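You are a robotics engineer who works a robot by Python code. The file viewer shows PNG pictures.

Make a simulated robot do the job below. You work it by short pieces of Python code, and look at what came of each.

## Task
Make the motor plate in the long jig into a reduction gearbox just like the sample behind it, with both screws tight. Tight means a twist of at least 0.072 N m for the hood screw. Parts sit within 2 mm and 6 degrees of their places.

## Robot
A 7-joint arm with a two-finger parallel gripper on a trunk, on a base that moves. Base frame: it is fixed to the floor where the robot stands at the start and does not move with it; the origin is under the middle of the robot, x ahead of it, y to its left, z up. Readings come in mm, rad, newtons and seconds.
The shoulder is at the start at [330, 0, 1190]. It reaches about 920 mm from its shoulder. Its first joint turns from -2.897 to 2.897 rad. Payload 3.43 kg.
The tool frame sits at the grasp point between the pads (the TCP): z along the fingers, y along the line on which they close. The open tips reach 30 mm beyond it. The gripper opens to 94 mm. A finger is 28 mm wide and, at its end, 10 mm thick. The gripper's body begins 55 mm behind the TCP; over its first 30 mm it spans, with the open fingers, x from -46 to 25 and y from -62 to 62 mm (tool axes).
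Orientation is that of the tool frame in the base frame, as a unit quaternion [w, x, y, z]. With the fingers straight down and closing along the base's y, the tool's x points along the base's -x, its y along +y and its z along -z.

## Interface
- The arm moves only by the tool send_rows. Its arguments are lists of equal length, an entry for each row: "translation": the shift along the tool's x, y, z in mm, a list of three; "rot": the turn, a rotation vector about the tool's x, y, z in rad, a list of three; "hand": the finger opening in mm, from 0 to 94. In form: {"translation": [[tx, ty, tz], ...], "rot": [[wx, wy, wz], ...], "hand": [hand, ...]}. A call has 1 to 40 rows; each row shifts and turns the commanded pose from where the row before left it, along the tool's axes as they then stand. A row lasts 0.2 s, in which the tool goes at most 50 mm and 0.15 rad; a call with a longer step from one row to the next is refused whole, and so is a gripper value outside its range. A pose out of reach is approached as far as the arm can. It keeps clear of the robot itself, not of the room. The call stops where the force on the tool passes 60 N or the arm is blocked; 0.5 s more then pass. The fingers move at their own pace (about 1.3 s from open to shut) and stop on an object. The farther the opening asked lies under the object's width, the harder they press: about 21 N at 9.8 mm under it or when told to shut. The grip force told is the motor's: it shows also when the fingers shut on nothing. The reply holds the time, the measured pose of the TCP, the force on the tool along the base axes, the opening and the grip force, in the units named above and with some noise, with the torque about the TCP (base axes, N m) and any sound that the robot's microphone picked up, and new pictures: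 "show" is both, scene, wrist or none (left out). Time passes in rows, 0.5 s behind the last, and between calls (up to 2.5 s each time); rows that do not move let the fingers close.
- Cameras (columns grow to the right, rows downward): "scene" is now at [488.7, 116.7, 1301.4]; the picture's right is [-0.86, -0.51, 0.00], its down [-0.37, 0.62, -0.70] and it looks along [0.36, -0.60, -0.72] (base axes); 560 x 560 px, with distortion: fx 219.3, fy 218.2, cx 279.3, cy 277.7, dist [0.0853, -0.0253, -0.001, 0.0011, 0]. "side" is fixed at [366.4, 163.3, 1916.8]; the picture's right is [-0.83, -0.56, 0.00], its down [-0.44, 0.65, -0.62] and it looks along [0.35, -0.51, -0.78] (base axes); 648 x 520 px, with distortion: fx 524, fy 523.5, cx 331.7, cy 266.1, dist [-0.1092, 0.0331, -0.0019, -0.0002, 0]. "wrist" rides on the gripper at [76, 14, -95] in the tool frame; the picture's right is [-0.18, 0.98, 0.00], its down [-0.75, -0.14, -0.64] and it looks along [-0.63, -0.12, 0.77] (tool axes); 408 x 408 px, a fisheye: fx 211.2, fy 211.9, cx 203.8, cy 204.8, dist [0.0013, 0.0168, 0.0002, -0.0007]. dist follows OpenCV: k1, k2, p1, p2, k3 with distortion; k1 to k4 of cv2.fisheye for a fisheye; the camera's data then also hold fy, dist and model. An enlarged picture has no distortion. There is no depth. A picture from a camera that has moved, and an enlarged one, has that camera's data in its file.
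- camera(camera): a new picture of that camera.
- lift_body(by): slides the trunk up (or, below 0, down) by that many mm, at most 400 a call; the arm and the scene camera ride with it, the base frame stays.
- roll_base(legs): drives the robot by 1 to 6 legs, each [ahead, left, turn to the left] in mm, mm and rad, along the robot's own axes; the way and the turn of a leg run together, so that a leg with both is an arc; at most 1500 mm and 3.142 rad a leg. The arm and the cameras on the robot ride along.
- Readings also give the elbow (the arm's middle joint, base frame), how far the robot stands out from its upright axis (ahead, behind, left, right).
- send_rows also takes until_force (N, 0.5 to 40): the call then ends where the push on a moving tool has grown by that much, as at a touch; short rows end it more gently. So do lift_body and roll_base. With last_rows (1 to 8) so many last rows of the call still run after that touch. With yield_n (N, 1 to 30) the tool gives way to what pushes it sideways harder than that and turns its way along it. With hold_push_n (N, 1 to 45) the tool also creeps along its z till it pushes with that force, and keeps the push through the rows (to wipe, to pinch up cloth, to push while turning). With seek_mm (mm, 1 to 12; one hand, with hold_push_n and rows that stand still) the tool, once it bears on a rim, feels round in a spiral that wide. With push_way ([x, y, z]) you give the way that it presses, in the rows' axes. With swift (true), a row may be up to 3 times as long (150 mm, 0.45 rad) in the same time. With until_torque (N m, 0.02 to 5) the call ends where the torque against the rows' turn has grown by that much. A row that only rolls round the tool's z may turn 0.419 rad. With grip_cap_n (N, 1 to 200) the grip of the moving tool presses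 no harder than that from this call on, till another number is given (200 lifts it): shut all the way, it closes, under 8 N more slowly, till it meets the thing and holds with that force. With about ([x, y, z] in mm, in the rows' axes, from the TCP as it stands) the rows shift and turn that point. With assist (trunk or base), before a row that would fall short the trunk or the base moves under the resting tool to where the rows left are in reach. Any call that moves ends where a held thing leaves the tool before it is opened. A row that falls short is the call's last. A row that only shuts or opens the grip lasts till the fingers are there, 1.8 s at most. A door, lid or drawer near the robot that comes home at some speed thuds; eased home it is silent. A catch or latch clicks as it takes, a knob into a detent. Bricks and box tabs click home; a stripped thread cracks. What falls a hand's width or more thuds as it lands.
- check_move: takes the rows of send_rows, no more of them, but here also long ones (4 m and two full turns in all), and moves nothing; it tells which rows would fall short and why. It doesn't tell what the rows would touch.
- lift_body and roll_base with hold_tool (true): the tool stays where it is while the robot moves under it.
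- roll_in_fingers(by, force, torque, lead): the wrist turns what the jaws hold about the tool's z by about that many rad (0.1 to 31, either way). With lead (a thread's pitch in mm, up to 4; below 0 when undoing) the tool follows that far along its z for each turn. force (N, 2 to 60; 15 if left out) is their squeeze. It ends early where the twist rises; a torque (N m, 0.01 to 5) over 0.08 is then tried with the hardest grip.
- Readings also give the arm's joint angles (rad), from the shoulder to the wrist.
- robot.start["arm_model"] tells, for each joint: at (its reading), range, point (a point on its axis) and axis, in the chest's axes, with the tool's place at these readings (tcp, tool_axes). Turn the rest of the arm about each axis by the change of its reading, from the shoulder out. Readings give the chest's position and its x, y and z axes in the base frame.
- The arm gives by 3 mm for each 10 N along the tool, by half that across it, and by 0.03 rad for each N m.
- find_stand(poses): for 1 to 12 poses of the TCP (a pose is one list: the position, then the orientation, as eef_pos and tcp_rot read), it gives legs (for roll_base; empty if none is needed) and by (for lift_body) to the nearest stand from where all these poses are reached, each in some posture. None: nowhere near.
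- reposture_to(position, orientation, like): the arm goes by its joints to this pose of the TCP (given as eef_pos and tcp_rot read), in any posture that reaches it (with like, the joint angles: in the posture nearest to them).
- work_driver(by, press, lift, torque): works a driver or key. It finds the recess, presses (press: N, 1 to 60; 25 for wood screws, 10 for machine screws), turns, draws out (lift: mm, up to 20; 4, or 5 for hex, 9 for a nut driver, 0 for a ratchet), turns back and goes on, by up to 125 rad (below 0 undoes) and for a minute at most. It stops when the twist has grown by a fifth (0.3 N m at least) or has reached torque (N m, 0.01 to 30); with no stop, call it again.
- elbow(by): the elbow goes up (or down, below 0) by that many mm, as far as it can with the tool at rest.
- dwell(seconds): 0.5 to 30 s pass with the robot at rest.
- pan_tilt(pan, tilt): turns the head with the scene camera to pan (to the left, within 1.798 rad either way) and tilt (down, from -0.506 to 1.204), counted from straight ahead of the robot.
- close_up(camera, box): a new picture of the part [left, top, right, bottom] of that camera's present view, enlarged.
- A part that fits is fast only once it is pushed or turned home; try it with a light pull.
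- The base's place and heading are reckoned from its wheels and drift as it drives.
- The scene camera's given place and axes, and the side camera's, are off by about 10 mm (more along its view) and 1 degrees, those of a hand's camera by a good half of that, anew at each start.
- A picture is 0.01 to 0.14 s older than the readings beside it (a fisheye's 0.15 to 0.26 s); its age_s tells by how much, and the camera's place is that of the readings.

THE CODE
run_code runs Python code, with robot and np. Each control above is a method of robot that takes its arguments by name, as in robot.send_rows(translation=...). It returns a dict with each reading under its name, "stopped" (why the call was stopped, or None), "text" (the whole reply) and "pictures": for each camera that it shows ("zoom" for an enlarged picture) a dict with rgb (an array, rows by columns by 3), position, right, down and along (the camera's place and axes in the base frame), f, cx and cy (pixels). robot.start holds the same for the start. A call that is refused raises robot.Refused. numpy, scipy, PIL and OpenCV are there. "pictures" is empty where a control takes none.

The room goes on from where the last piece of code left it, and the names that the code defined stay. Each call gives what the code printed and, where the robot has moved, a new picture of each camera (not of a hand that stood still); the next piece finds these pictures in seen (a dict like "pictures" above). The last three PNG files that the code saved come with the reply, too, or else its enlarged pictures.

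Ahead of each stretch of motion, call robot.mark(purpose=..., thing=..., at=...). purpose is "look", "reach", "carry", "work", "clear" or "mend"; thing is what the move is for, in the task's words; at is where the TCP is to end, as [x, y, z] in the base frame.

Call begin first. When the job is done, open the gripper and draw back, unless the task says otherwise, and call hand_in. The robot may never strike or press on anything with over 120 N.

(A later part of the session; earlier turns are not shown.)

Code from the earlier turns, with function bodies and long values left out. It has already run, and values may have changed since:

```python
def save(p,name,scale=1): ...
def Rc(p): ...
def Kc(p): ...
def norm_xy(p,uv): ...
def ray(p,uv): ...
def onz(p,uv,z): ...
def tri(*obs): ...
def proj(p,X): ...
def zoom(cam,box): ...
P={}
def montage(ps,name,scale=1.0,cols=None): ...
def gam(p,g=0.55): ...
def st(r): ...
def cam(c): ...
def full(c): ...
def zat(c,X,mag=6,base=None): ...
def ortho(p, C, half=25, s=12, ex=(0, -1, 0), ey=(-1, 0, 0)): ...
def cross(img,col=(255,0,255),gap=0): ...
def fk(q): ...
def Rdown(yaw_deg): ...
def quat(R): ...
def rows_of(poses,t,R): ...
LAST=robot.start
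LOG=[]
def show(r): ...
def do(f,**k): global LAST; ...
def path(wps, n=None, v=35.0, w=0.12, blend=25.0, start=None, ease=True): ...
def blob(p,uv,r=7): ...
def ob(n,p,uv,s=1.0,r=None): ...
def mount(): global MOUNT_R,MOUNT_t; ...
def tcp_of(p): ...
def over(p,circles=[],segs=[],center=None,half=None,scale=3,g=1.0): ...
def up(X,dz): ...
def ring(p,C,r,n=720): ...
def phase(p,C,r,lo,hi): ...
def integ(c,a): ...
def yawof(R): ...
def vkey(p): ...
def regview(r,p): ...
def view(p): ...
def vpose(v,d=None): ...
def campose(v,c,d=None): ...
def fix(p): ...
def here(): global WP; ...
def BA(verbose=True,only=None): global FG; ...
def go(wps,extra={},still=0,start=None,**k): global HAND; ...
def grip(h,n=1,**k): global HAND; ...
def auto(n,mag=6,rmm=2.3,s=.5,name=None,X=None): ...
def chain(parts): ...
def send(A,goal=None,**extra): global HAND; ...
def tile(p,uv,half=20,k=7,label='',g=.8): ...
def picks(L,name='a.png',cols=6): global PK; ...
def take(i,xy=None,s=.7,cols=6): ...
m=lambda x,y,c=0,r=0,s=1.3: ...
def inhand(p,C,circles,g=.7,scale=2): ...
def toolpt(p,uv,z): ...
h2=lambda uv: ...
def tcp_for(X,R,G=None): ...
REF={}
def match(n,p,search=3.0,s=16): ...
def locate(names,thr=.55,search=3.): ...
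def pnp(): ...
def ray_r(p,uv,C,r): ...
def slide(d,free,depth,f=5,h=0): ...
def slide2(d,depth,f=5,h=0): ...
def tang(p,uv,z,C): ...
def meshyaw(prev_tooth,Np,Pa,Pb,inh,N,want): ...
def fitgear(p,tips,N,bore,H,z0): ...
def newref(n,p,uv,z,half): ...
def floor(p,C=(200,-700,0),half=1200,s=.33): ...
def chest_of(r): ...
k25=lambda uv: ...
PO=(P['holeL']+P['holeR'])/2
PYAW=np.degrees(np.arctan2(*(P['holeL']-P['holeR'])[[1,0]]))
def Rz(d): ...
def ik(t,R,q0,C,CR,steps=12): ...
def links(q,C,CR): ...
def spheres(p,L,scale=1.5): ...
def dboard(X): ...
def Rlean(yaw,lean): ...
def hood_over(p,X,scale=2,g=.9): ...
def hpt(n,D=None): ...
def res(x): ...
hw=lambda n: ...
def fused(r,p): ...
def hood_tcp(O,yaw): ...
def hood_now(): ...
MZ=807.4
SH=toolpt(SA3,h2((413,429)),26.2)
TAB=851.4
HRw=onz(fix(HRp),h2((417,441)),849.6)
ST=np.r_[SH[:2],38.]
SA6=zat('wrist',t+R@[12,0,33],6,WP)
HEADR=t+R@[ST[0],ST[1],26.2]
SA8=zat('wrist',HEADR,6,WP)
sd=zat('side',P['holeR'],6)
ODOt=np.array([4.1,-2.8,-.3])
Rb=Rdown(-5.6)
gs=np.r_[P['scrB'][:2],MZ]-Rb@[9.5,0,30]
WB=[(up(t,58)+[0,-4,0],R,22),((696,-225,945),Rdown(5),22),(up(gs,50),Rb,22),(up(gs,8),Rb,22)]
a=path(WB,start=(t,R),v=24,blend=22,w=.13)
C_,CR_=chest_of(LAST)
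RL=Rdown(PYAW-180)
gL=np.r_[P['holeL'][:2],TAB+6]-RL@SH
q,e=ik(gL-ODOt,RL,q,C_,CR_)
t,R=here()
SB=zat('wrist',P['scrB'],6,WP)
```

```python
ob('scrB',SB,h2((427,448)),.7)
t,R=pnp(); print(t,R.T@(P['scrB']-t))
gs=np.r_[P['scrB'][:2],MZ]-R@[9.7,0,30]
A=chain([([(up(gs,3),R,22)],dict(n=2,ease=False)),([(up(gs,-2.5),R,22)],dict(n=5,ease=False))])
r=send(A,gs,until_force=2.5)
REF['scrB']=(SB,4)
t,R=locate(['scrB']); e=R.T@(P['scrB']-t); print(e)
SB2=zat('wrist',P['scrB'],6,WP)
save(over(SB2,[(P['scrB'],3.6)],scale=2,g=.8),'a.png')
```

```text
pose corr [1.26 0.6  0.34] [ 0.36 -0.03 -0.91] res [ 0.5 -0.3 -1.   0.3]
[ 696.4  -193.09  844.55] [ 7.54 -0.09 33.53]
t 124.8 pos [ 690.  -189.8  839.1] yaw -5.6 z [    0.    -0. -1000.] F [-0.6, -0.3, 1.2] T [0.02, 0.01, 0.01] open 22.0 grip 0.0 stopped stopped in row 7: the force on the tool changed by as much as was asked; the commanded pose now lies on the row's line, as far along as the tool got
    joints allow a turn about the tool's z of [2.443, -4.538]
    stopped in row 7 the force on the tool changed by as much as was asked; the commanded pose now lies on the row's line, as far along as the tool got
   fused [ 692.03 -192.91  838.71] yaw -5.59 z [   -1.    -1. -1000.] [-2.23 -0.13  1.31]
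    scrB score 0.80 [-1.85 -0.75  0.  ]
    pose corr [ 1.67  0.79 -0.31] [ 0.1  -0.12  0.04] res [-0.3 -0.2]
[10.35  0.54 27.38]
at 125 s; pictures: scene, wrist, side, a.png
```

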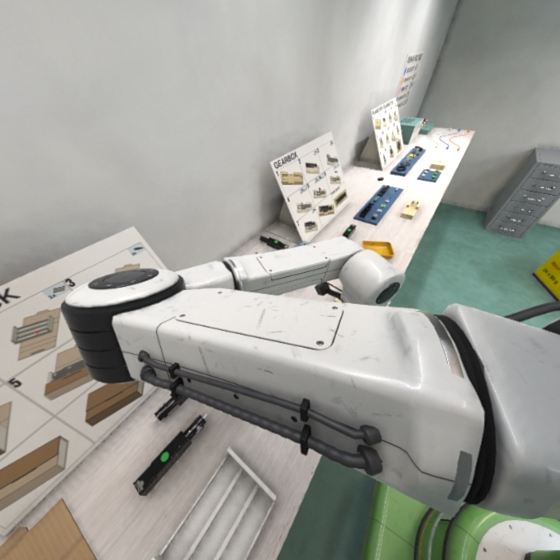

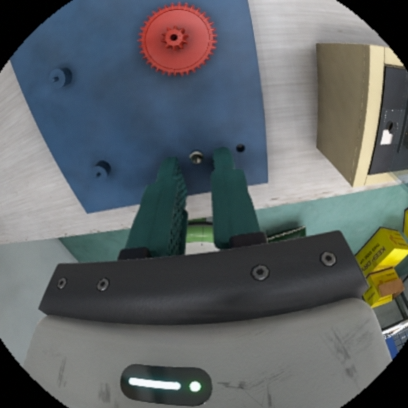

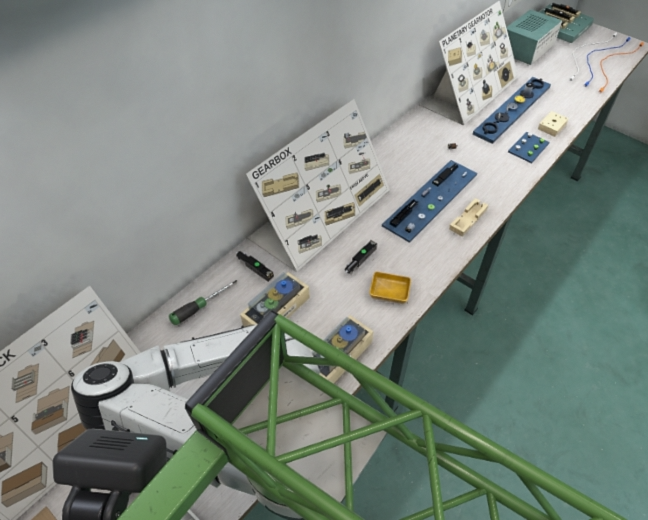

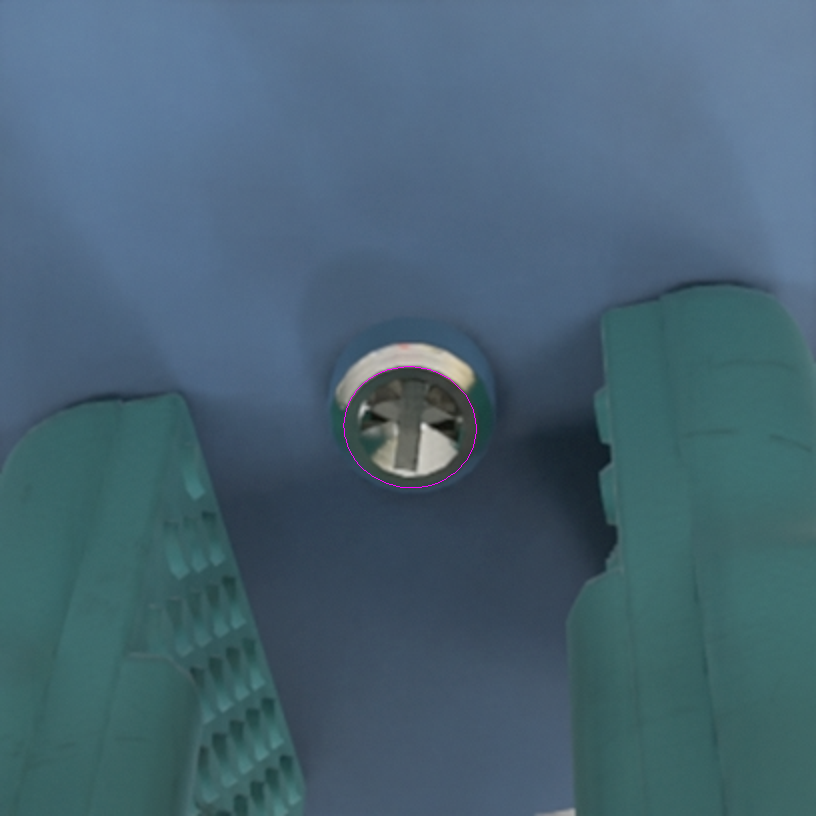

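```python
e=toolpt(SB2,h2((410,427)),26.2); print(e)
r=send(dict(translation=[[float(e[0]-9.9),float(e[1]),-.1],[0,0,0]],rot=[[0,0,0]]*2,hand=[22,0]))
t,R=here(); SB3=zat('wrist',t+R@[9.5,0,28],6,WP)
assert 6.5<r['opening']<9
RL=Rdown(PYAW-180); gL=np.r_[P['holeL'][:2],TAB]-RL@SH
robot.mark(purpose='carry',thing='second hood screw',at=list(map(float,up(gL,6))))
A=chain([([(up(t,3),R,0)],dict(n=2,ease=False)),([(up(t,14),R,0)],dict(n=3,ease=False)),([(up(t,30),R,0),(up(gL,32)+[0,6,0],RL,0)],dict(v=20,blend=10,w=.135))])
for k in A: A[k]+=[[0,0,0] if k!='hand' else 0]*2
ck=robot.check_move(**A)['text']; print(len(A['hand']),ck); assert 'every row' in ck
r=send(A)
t,R=here()
SB4=zat('wrist',t+R@[9.5,0,28],6,WP); HLp=zat('wrist',P['holeL'],6,WP)
montage([inhand(SB3,(9.9,0,26.2),[(0,3.6)],g=.8),inhand(SB4,(9.9,0,26.2),[(0,3.6),(11.8,2.3)],g=.8)],'a.png')
save(over(HLp,[(up(P['holeL'],-.4),2.45)],scale=2,g=.7),'c.png')
picks([(n,zat('wrist',P[n],5,WP),None) for n in ('plA','plB','jsF','jsN','pinion','p1')],'b.png')
```

```text
[11.    0.71 26.2 ]
t 125.7 pos [ 690.2 -190.   838.7] yaw -5.6 z [    0.    -0. -1000.] F [-0.4, 0.1, 0.2] T [0.0, 0.02, -0.01] open 7.6 grip 21.4 stopped None
    joints allow a turn about the tool's z of [2.443, -4.538]
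   fused [ 693.76 -193.21  839.18] yaw -5.57 z [   -1.     1. -1000.] 
23 every row is in reach
t 130.4 pos [ 716.4 -277.3  911.5] yaw -95.6 z [   -0.    -3. -1000.] F [-0.4, -1.1, -0.1] T [-0.02, -0.01, 0.0] open 7.6 grip 21.1 stopped None
    mean force [0.22, -0.02, 0.01]
    joints allow a turn about the tool's z of [0.175, -5.76]
   fused [ 719.96 -280.98  911.92] yaw -95.56 z [   -0.    -2. -1000.]
at 130 s; pictures: scene, wrist, side, a.png, c.png, b.png
```

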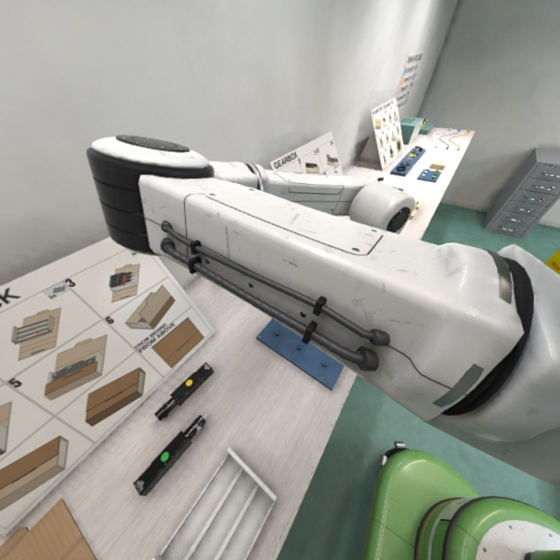

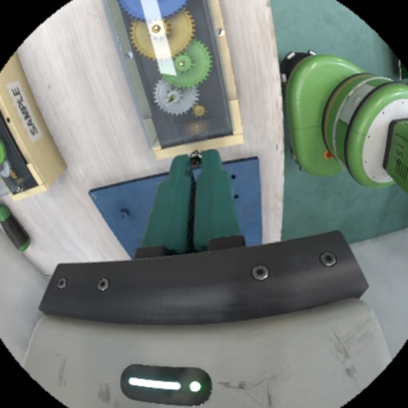

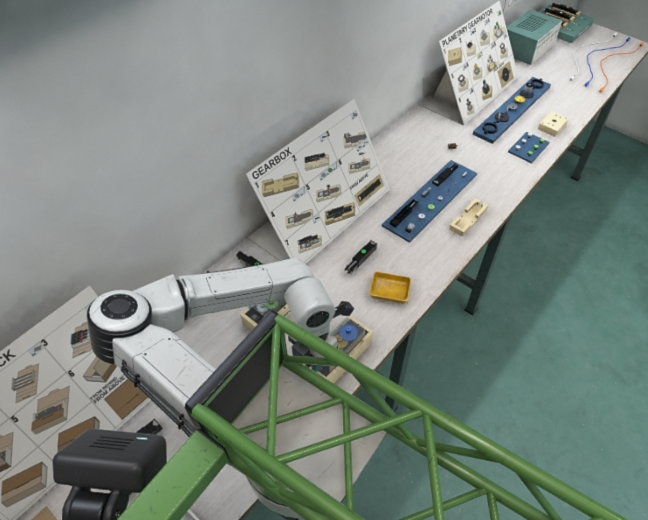

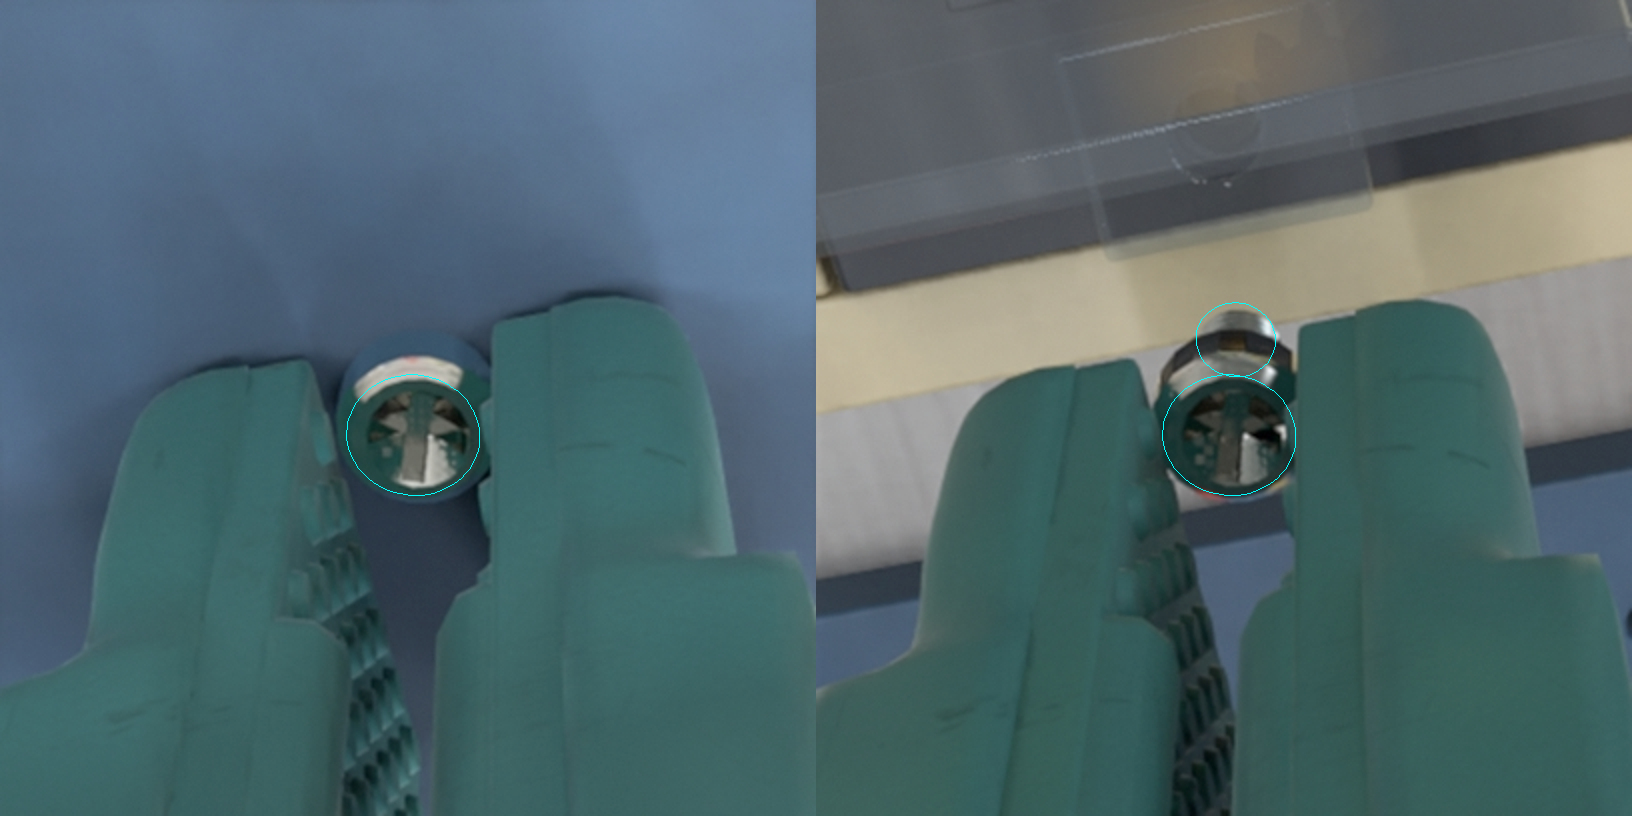

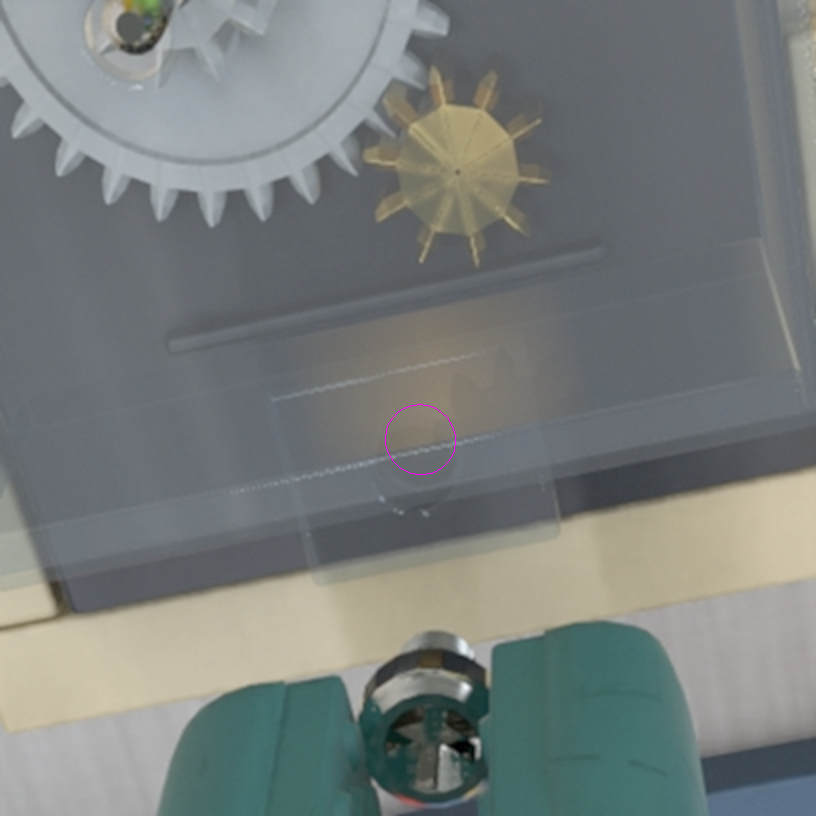

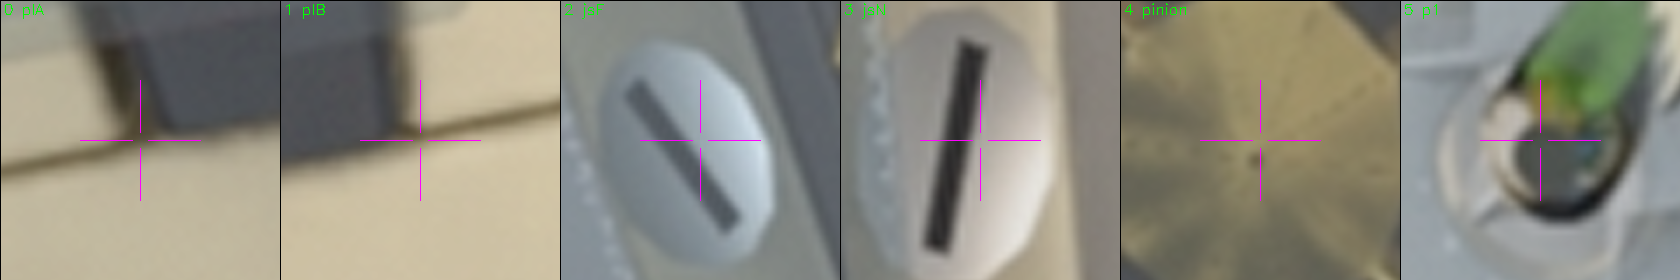

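```python
take(0,(120,150));take(1,(417,137));take(2,(683,156));take(3,(956,148))
t,R=pnp()
REF['plA2']=None
def enh(img,lo=1,hi=99.5):
    a=img.astype(float); l,h=np.percentile(a,[lo,hi]); return np.clip((a-l)/(h-l)*255,0,255).astype(np.uint8)
print('pinion',onz(fix(PK[4][1]),PK[4][2]+(np.array([1257-1260,160-140]))/7,P['pinion'][2])-P['pinion'])
o1=cross(enh(ortho(fix(HLp),up(P['holeL'],-.4),6,60)),gap=20)
o2=cross(enh(ortho(fix(sd),up(P['holeL'],-.4),12,30)),gap=20)
montage([o1,o2],'a.png')
save(hood_over(zat('wrist',up(P['holeL'],10)+[0,-15,0],3,WP),[*PO,PYAW],scale=3),'b.png')
```

```text
pose corr [-0.41 -0.03 -0.  ] [-0.02  0.44 -2.18] res [ 1.  -0.3 -3.1  1.4  0.6 -1.2  0.8 -0.3]
pinion [-0.3   0.38  0.  ]
at 130 s; pictures: a.png, b.png
```

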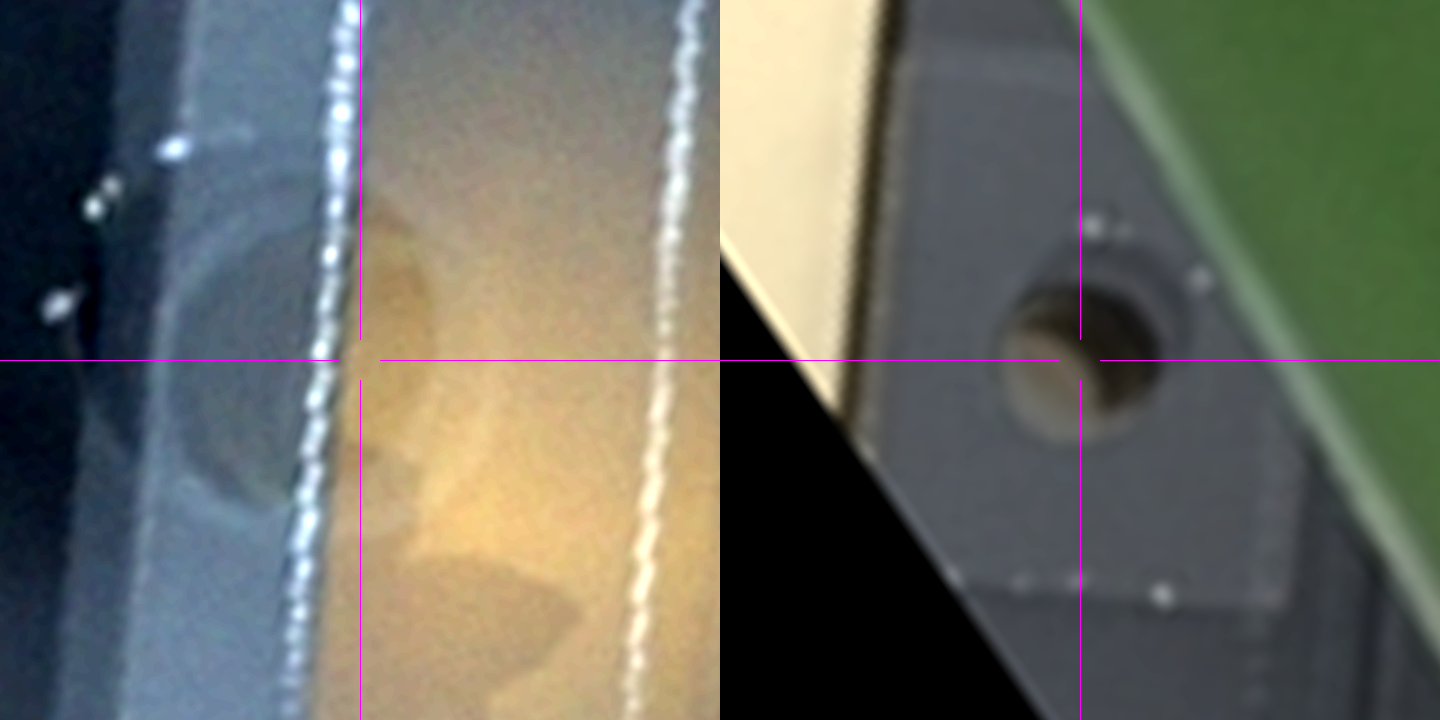

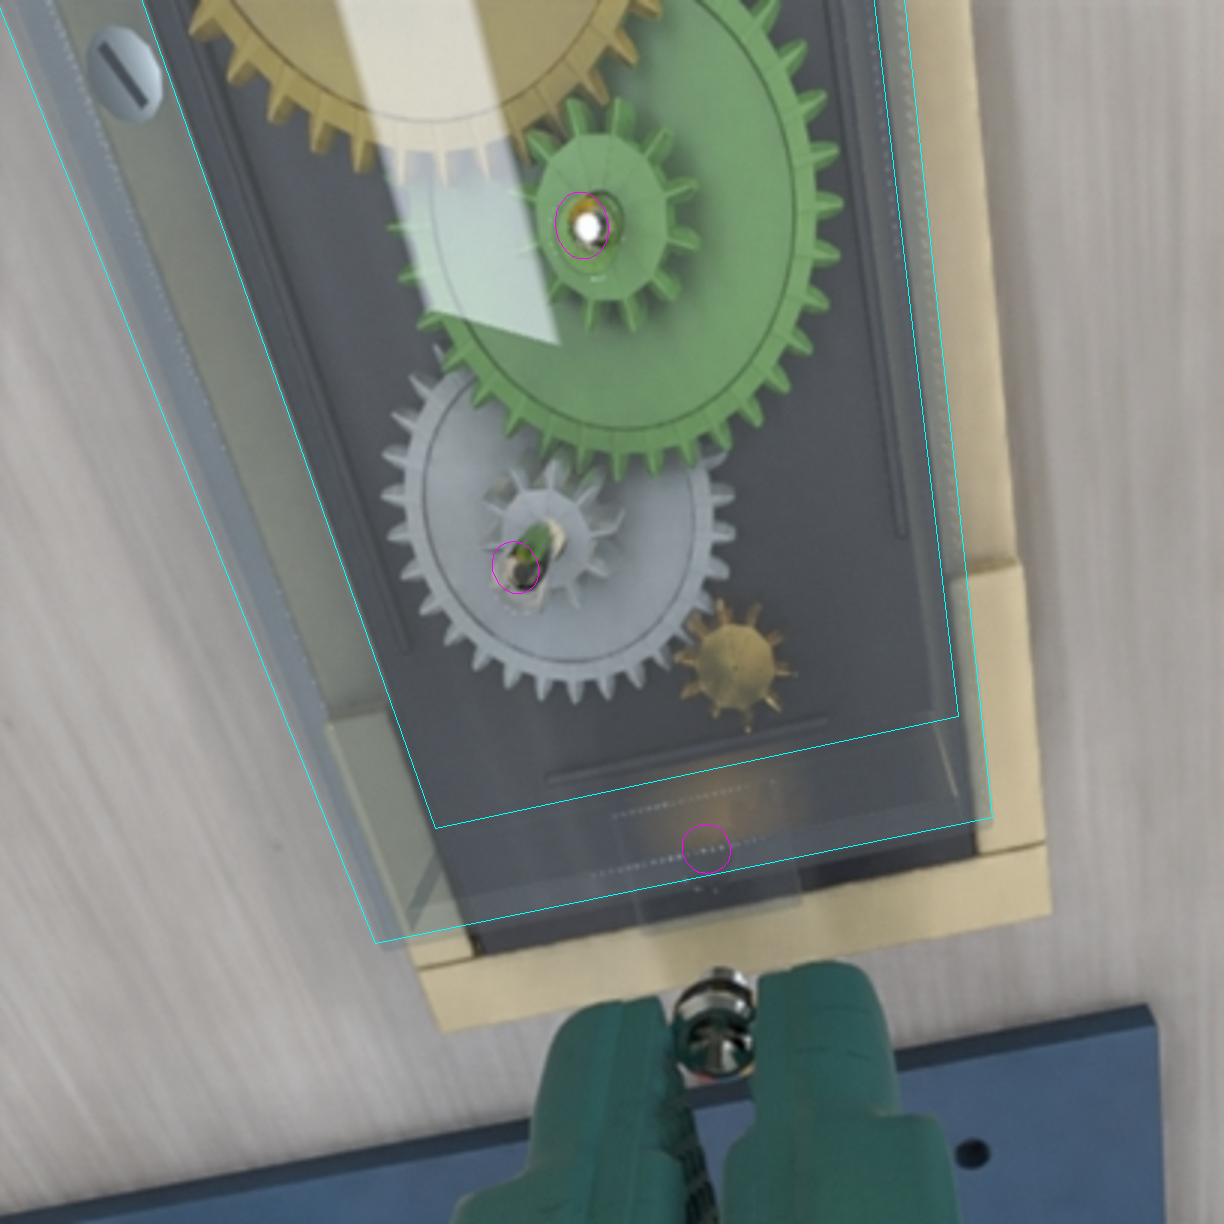

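```python
del REF['plA2']
REF0=dict(REF)
for i,n in enumerate(('plA','plB','jsF','jsN')): REF[n]=(PK[i][1],4)
newref('pin2',PK[4][1],PK[4][2]+(np.array([1257-1260,160-140]))/7,P['pinion'][2],5.5)
SH2=toolpt(SB4,h2((417,440)),26.2); print(SH2,toolpt(SB4,h2((417,309)),38)); ST2=np.r_[SH2[:2],38.]
HLw=np.r_[P['holeL'][:2]+[-.05,.6],849.6]
t,R=here()
goal=np.r_[HLw[:2],TAB+3]-R@ST2
r=go([(goal,R,0)],v=6,still=2)
t,R=locate(['plA','plB','pin2','jsF','jsN']); print('tip off',t+R@ST2-HLw)
SB5=zat('wrist',t+R@[12,0,33],6,WP)
save(enh(over(SB5,[(HLw,2.45),(t+R@ST2,2.3,(0,255,0))],scale=3,g=.7)[300:900,300:900]),'a.png',1.5)
```

```text
pin2 [ 709.94 -313.5   856.5 ]
[ 9.64  0.15 26.2 ] [11.81  0.27 38.  ]
t 132.3 pos [ 715.7 -280.4  893.3] yaw -95.5 z [   -0.    -3. -1000.] F [0.4, 0.2, 1.3] T [-0.02, 0.0, -0.05] open 7.6 grip 21.0 stopped None
    mean force [0.26, -0.17, 1.26]
    joints allow a turn about the tool's z of [0.175, -5.934]
   fused [ 719.54 -284.23  892.92] yaw -95.51 z [   -0.    -2. -1000.]  err to goal [-0.57  1.62  0.53]
    plA score 0.85 [-0.65  0.57  0.  ]
    plB score 0.86 [-1.36  0.48  0.  ]
    pin2 score 0.83 [-0.81  0.44  0.  ]
    jsF score 0.80 [-0.57  0.59  0.  ]
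    jsN score 0.87 [-0.69  0.42  0.  ]
    pose corr [ 0.87 -0.45 -0.11] [-0.26  0.22 -1.61] res [ 1.3 -0.5 -4.9  1.2  0.   0.4  0.3 -1.2  0.3 -0.5]
tip off [0.32 1.13 5.23]
at 132 s; pictures: scene, wrist, side, a.png
```

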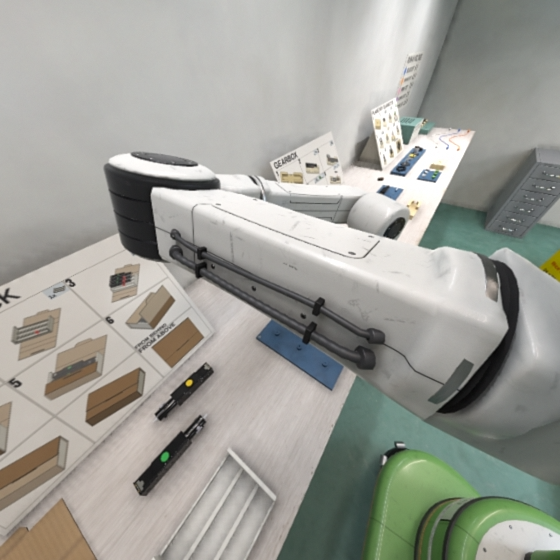

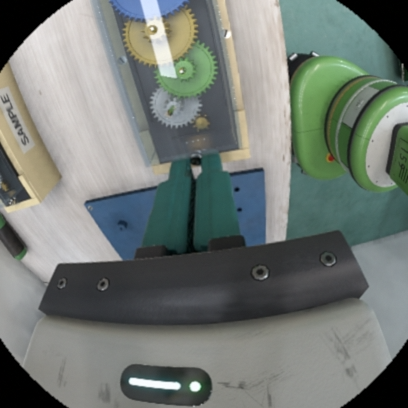

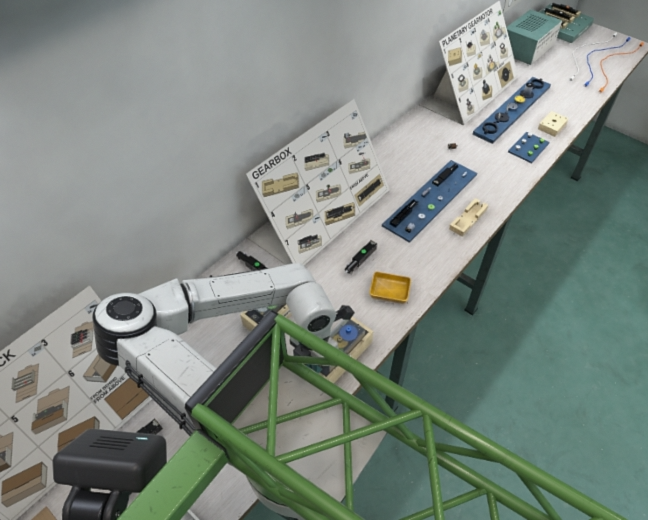

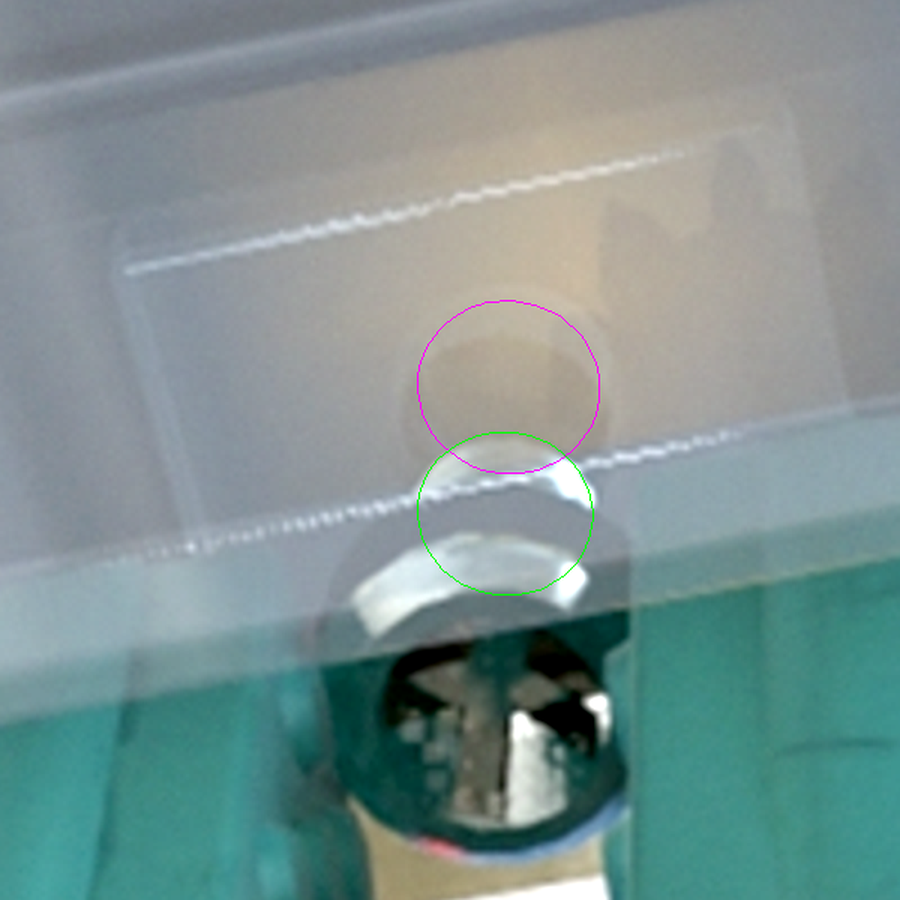

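```python
t,R=here()
A=chain([([(t+[-.3,-1.0,-1.5],R,0)],dict(n=2,ease=False)),([(t+[-.3,-1.0,-10],R,0)],dict(n=11,ease=False))])
r=send(A,until_force=3)
t,R=locate(['plA','plB','pin2','jsF','jsN']); print('tip off',t+R@ST2-HLw)
SB6=zat('wrist',t+R@[12,0,33],6,WP)
save(enh(over(SB6,[(HLw,2.45),(t+R@ST2,2.3,(0,255,0)),(t+R@[ST2[0],ST2[1],26.2],3.6,(0,255,0))],scale=3,g=.7)[300:900,300:900]),'a.png',1.5)
```

```text
t 133.3 pos [ 715.8 -280.9  893. ] yaw -95.5 z [   -2.    -4. -1000.] F [-0.3, -0.8, -0.2] T [-0.05, 0.0, 0.02] open 7.6 grip 20.4 stopped stopped in row 2: the force on the tool changed by as much as was asked; the commanded pose now lies on the row's line, as far along as the tool got
    joints allow a turn about the tool's z of [0.175, -5.934]
    stopped in row 2 the force on the tool changed by as much as was asked; the commanded pose now lies on the row's line, as far along as the tool got
   fused [ 719.72 -284.77  892.59] yaw -95.49 z [   -1.    -3. -1000.] 
    plA score 0.79 [-0.52  0.67  0.  ]
    plB score 0.77 [-1.32  0.5   0.  ]
    pin2 score 0.82 [-0.78  0.85  0.  ]
    jsF score 0.80 [-0.47  0.59  0.  ]
    jsN score 0.86 [-0.65  0.44  0.  ]
    pose corr [ 0.85 -0.57 -0.35] [ 0.29  0.16 -1.54] res [ 1.9  0.3 -4.3  2.9 -0.8 -2.1  0.5 -0.7  0.9 -0.1]
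tip off [0.48 0.46 4.67]
at 133 s; pictures: scene, wrist, side, a.png
```

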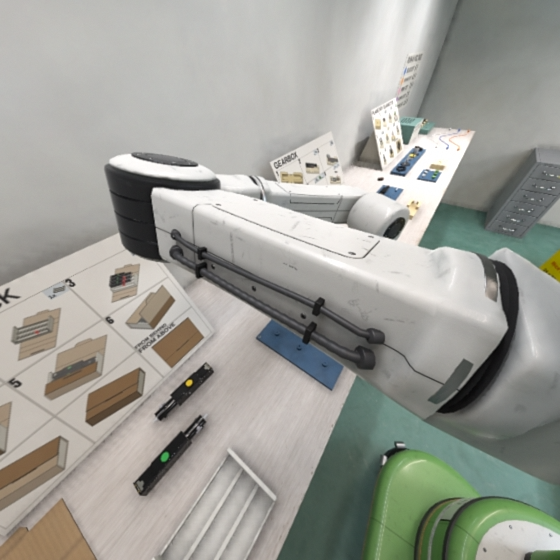

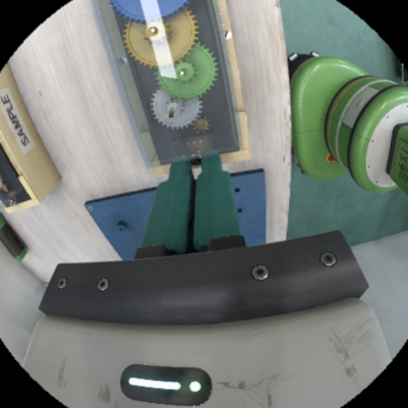

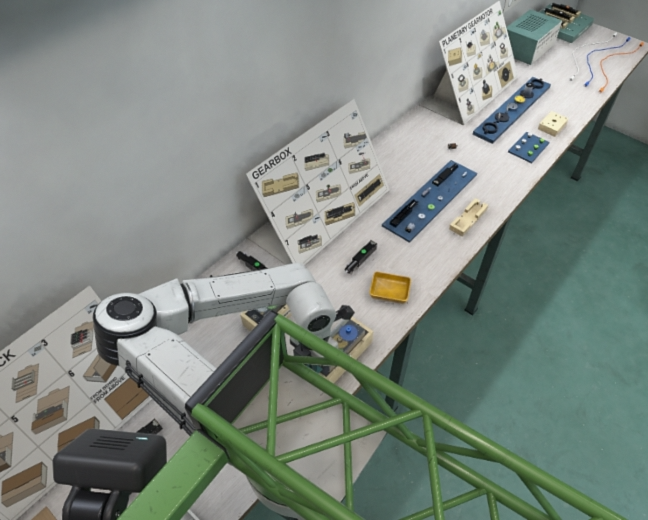

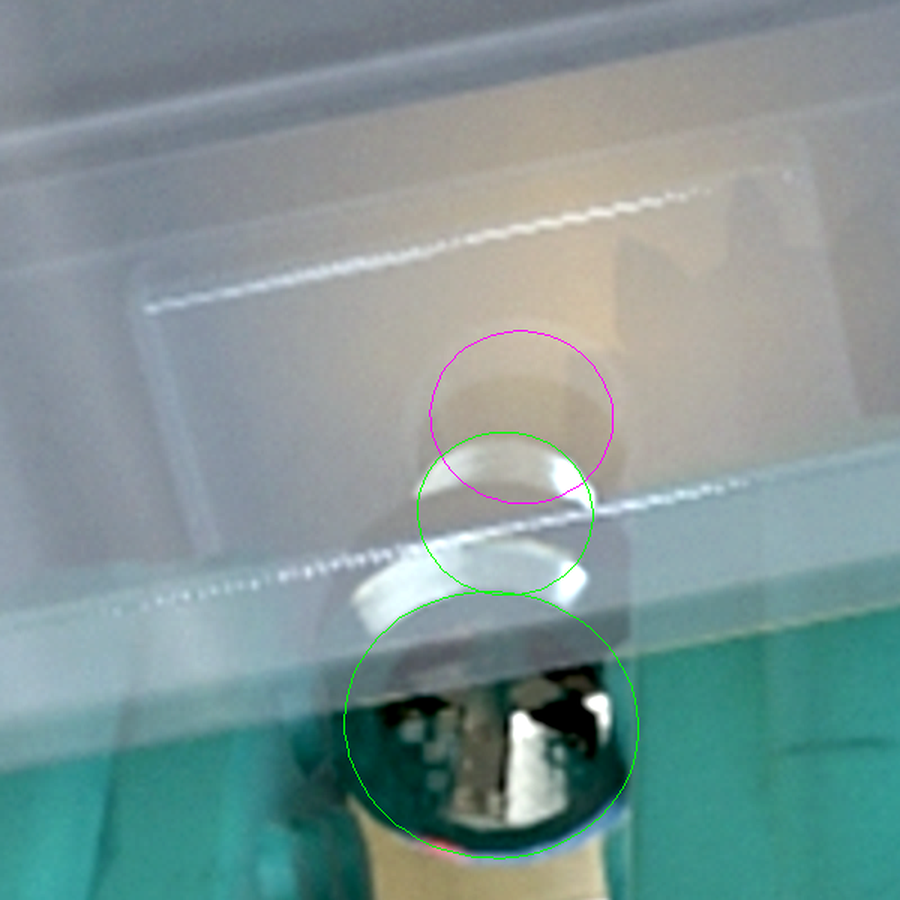

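```python
t,R=here()
for uv in [(0,768),(450,692),(899,617)]:
    u=(np.array(uv)/1.5+300+.5)/3-.5; print(R.T@(onz(fix(SB6),u,877.8)-t))
t_,R_=vpose(view(SA6))
for uv in [(300,865),(1000,750)]:
    print('first',R_.T@(onz(fix(SA6),(np.array(uv)+.5)/3-.5,877.8)-t_))
print([q.get('mean force') for q in LOG[-14:]])
save(over(zat('wrist',t+R@[12,0,15],3.5,WP),segs=[[t+R@[14,-30,15],t+R@[14,30,15]]],scale=3,g=.7),'a.png')
```

```text
[16.73 -9.04 14.49]
[16.54  1.16 14.49]
[16.34 11.12 14.49]
first [17.44 -8.28  9.36]
first [16.97 14.27  9.35]
[[0.56, -0.18, -0.09], None, None, [0.01, 0.13, -0.65], [-0.03, 0.07, -0.26], None, None, [-0.19, -0.31, 0.23], [-0.11, 0.02, -0.88], None, None, [0.22, -0.02, 0.01], [0.26, -0.17, 1.26], None]
at 133 s; pictures: a.png
```

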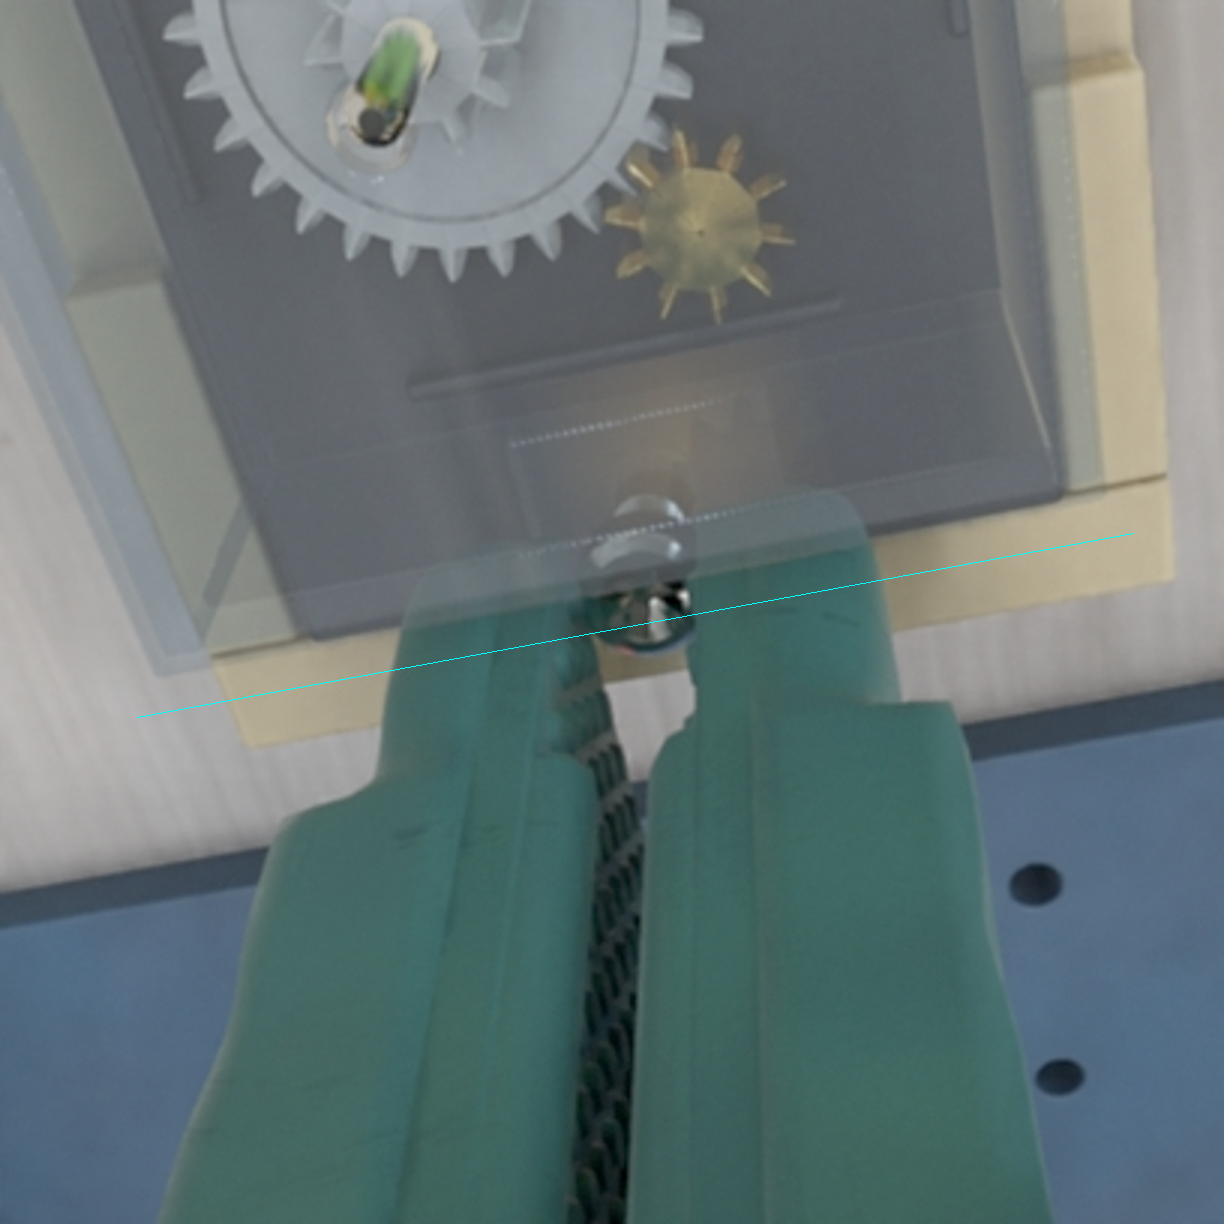

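```python
t,R=here()
r=go([(t+[-.45,-.2,-1.0],R,0)],n=2,ease=False,still=3)
t,R=locate(['plA','plB','pin2','jsF','jsN']); print('tip off',t+R@ST2-HLw)
SB6=zat('wrist',t+R@[12,0,33],6,WP)
save(enh(over(SB6,[(HLw,2.45),(t+R@ST2,2.3,(0,255,0)),(t+R@[ST2[0],ST2[1],26.2],3.6,(0,255,0))],scale=3,g=.7)[300:900,300:900]),'a.png',1.5)
```

```text
t 134.3 pos [ 716.3 -281.5  891.2] yaw -95.5 z [   -2.    -4. -1000.] F [0.5, -0.3, 0.9] T [0.03, 0.0, -0.02] open 7.6 grip 21.0 stopped None
    mean force [-0.18, -0.51, 0.49]
    joints allow a turn about the tool's z of [0.175, -5.934]
   fused [ 719.88 -284.93  892.1 ] yaw -95.49 z [   -1.    -3. -1000.]  err to goal [-0.23  0.61  0.85]
    plA score 0.78 [-0.68  0.34  0.  ]
    plB score 0.77 [-1.35  0.15  0.  ]
    pin2 score 0.81 [-0.86  0.59  0.  ]
    jsF score 0.81 [-0.62  0.49  0.  ]
    jsN score 0.85 [-0.67  0.26  0.  ]
    pose corr [ 0.91 -0.39 -0.07] [ 0.29  0.1  -1.65] res [ 2.1  0.5 -4.   3.1 -0.8 -2.2  0.3 -1.   0.9  0. ]
tip off [0.7  0.48 4.45]
at 134 s; pictures: scene, wrist, side, a.png
```

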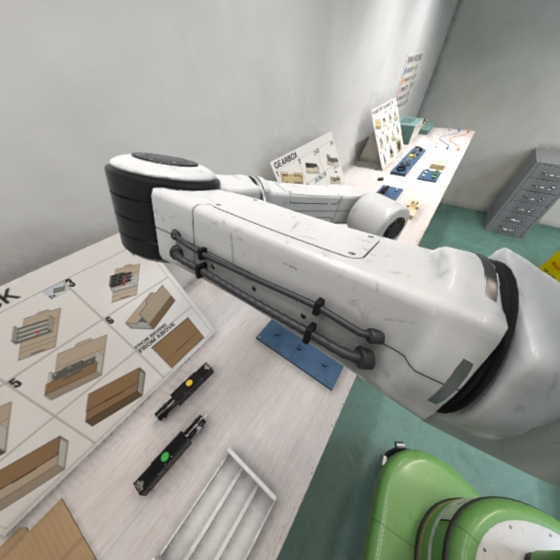

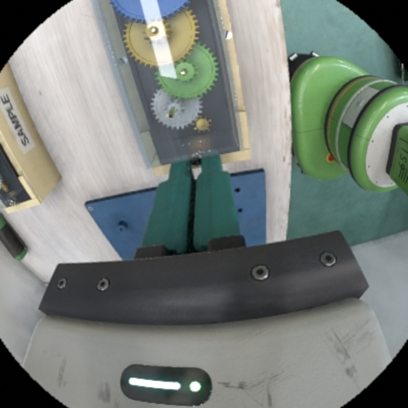

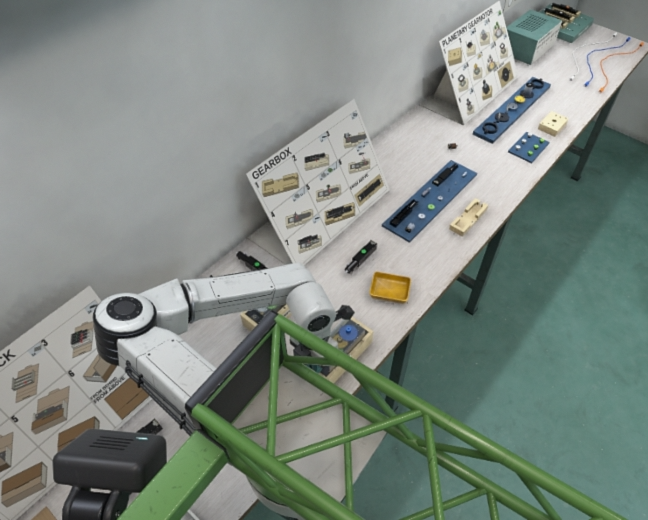

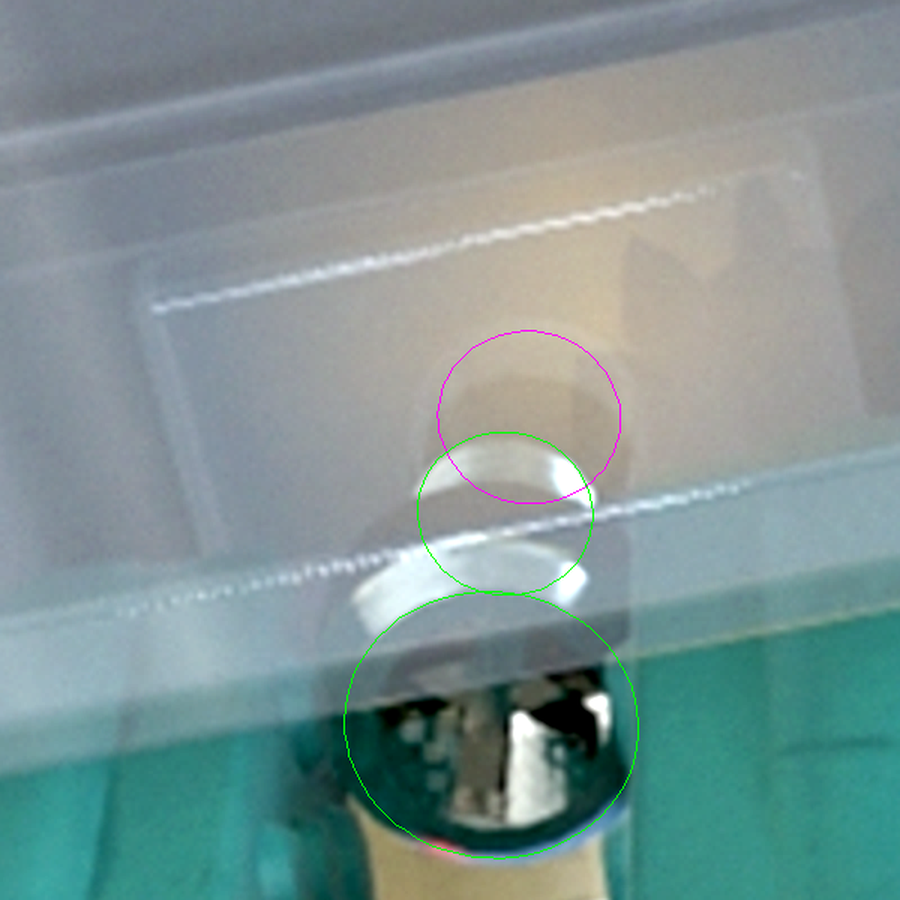

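```python
t,R=here()
A=chain([([(t+[0,0,1.0],R,0)],dict(n=1,ease=False)),([(t+[-.6,-.15,1.0],R,0)],dict(n=2,ease=False)),([(t+[-.6,-.15,-8],R,0)],dict(n=11,ease=False))])
r=send(A,until_force=5)
t,R=locate(['plA','plB','pin2','jsF','jsN']); print('tip off',t+R@ST2-HLw)
SB6=zat('wrist',t+R@[12,0,33],6,WP)
save(enh(over(SB6,[(HLw,2.45),(t+R@ST2,2.3,(0,255,0)),(t+R@[ST2[0],ST2[1],26.2],3.6,(0,255,0))],scale=3,g=.7)[300:900,300:900]),'a.png',1.5)
```

```text
t 137.2 pos [ 715.4 -282.4  888.4] yaw -95.5 z [   -2.    -4. -1000.] F [-0.2, 0.5, 1.0] T [-0.03, 0.01, -0.01] open 7.6 grip 21.6 stopped stopped in row 12: the force on the tool changed by as much as was asked; the commanded pose now lies on the row's line, as far along as the tool got
    joints allow a turn about the tool's z of [0.349, -5.934]
    stopped in row 12 the force on the tool changed by as much as was asked; the commanded pose now lies on the row's line, as far along as the tool got
   fused [ 719.11 -285.63  888.81] yaw -95.50 z [   -1.    -3. -1000.] 
    plA score 0.74 [-0.43  0.33  0.  ]
    plB score 0.76 [-1.34  0.18  0.  ]
    pin2 score 0.82 [-0.45  0.45  0.  ]
    jsF score 0.66 [-0.45  0.24  0.  ]
    jsN score 0.83 [-0.66  0.03  0.  ]
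    pose corr [ 0.68 -0.17 -0.38] [ 0.23 -0.24 -1.27] res [ 1.1  0.1 -6.1  3.   1.2 -2.4 -0.5 -0.9 -0.   0.5]
tip off [-0.31  0.01  0.86]
at 137 s; pictures: scene, wrist, side, a.png
```

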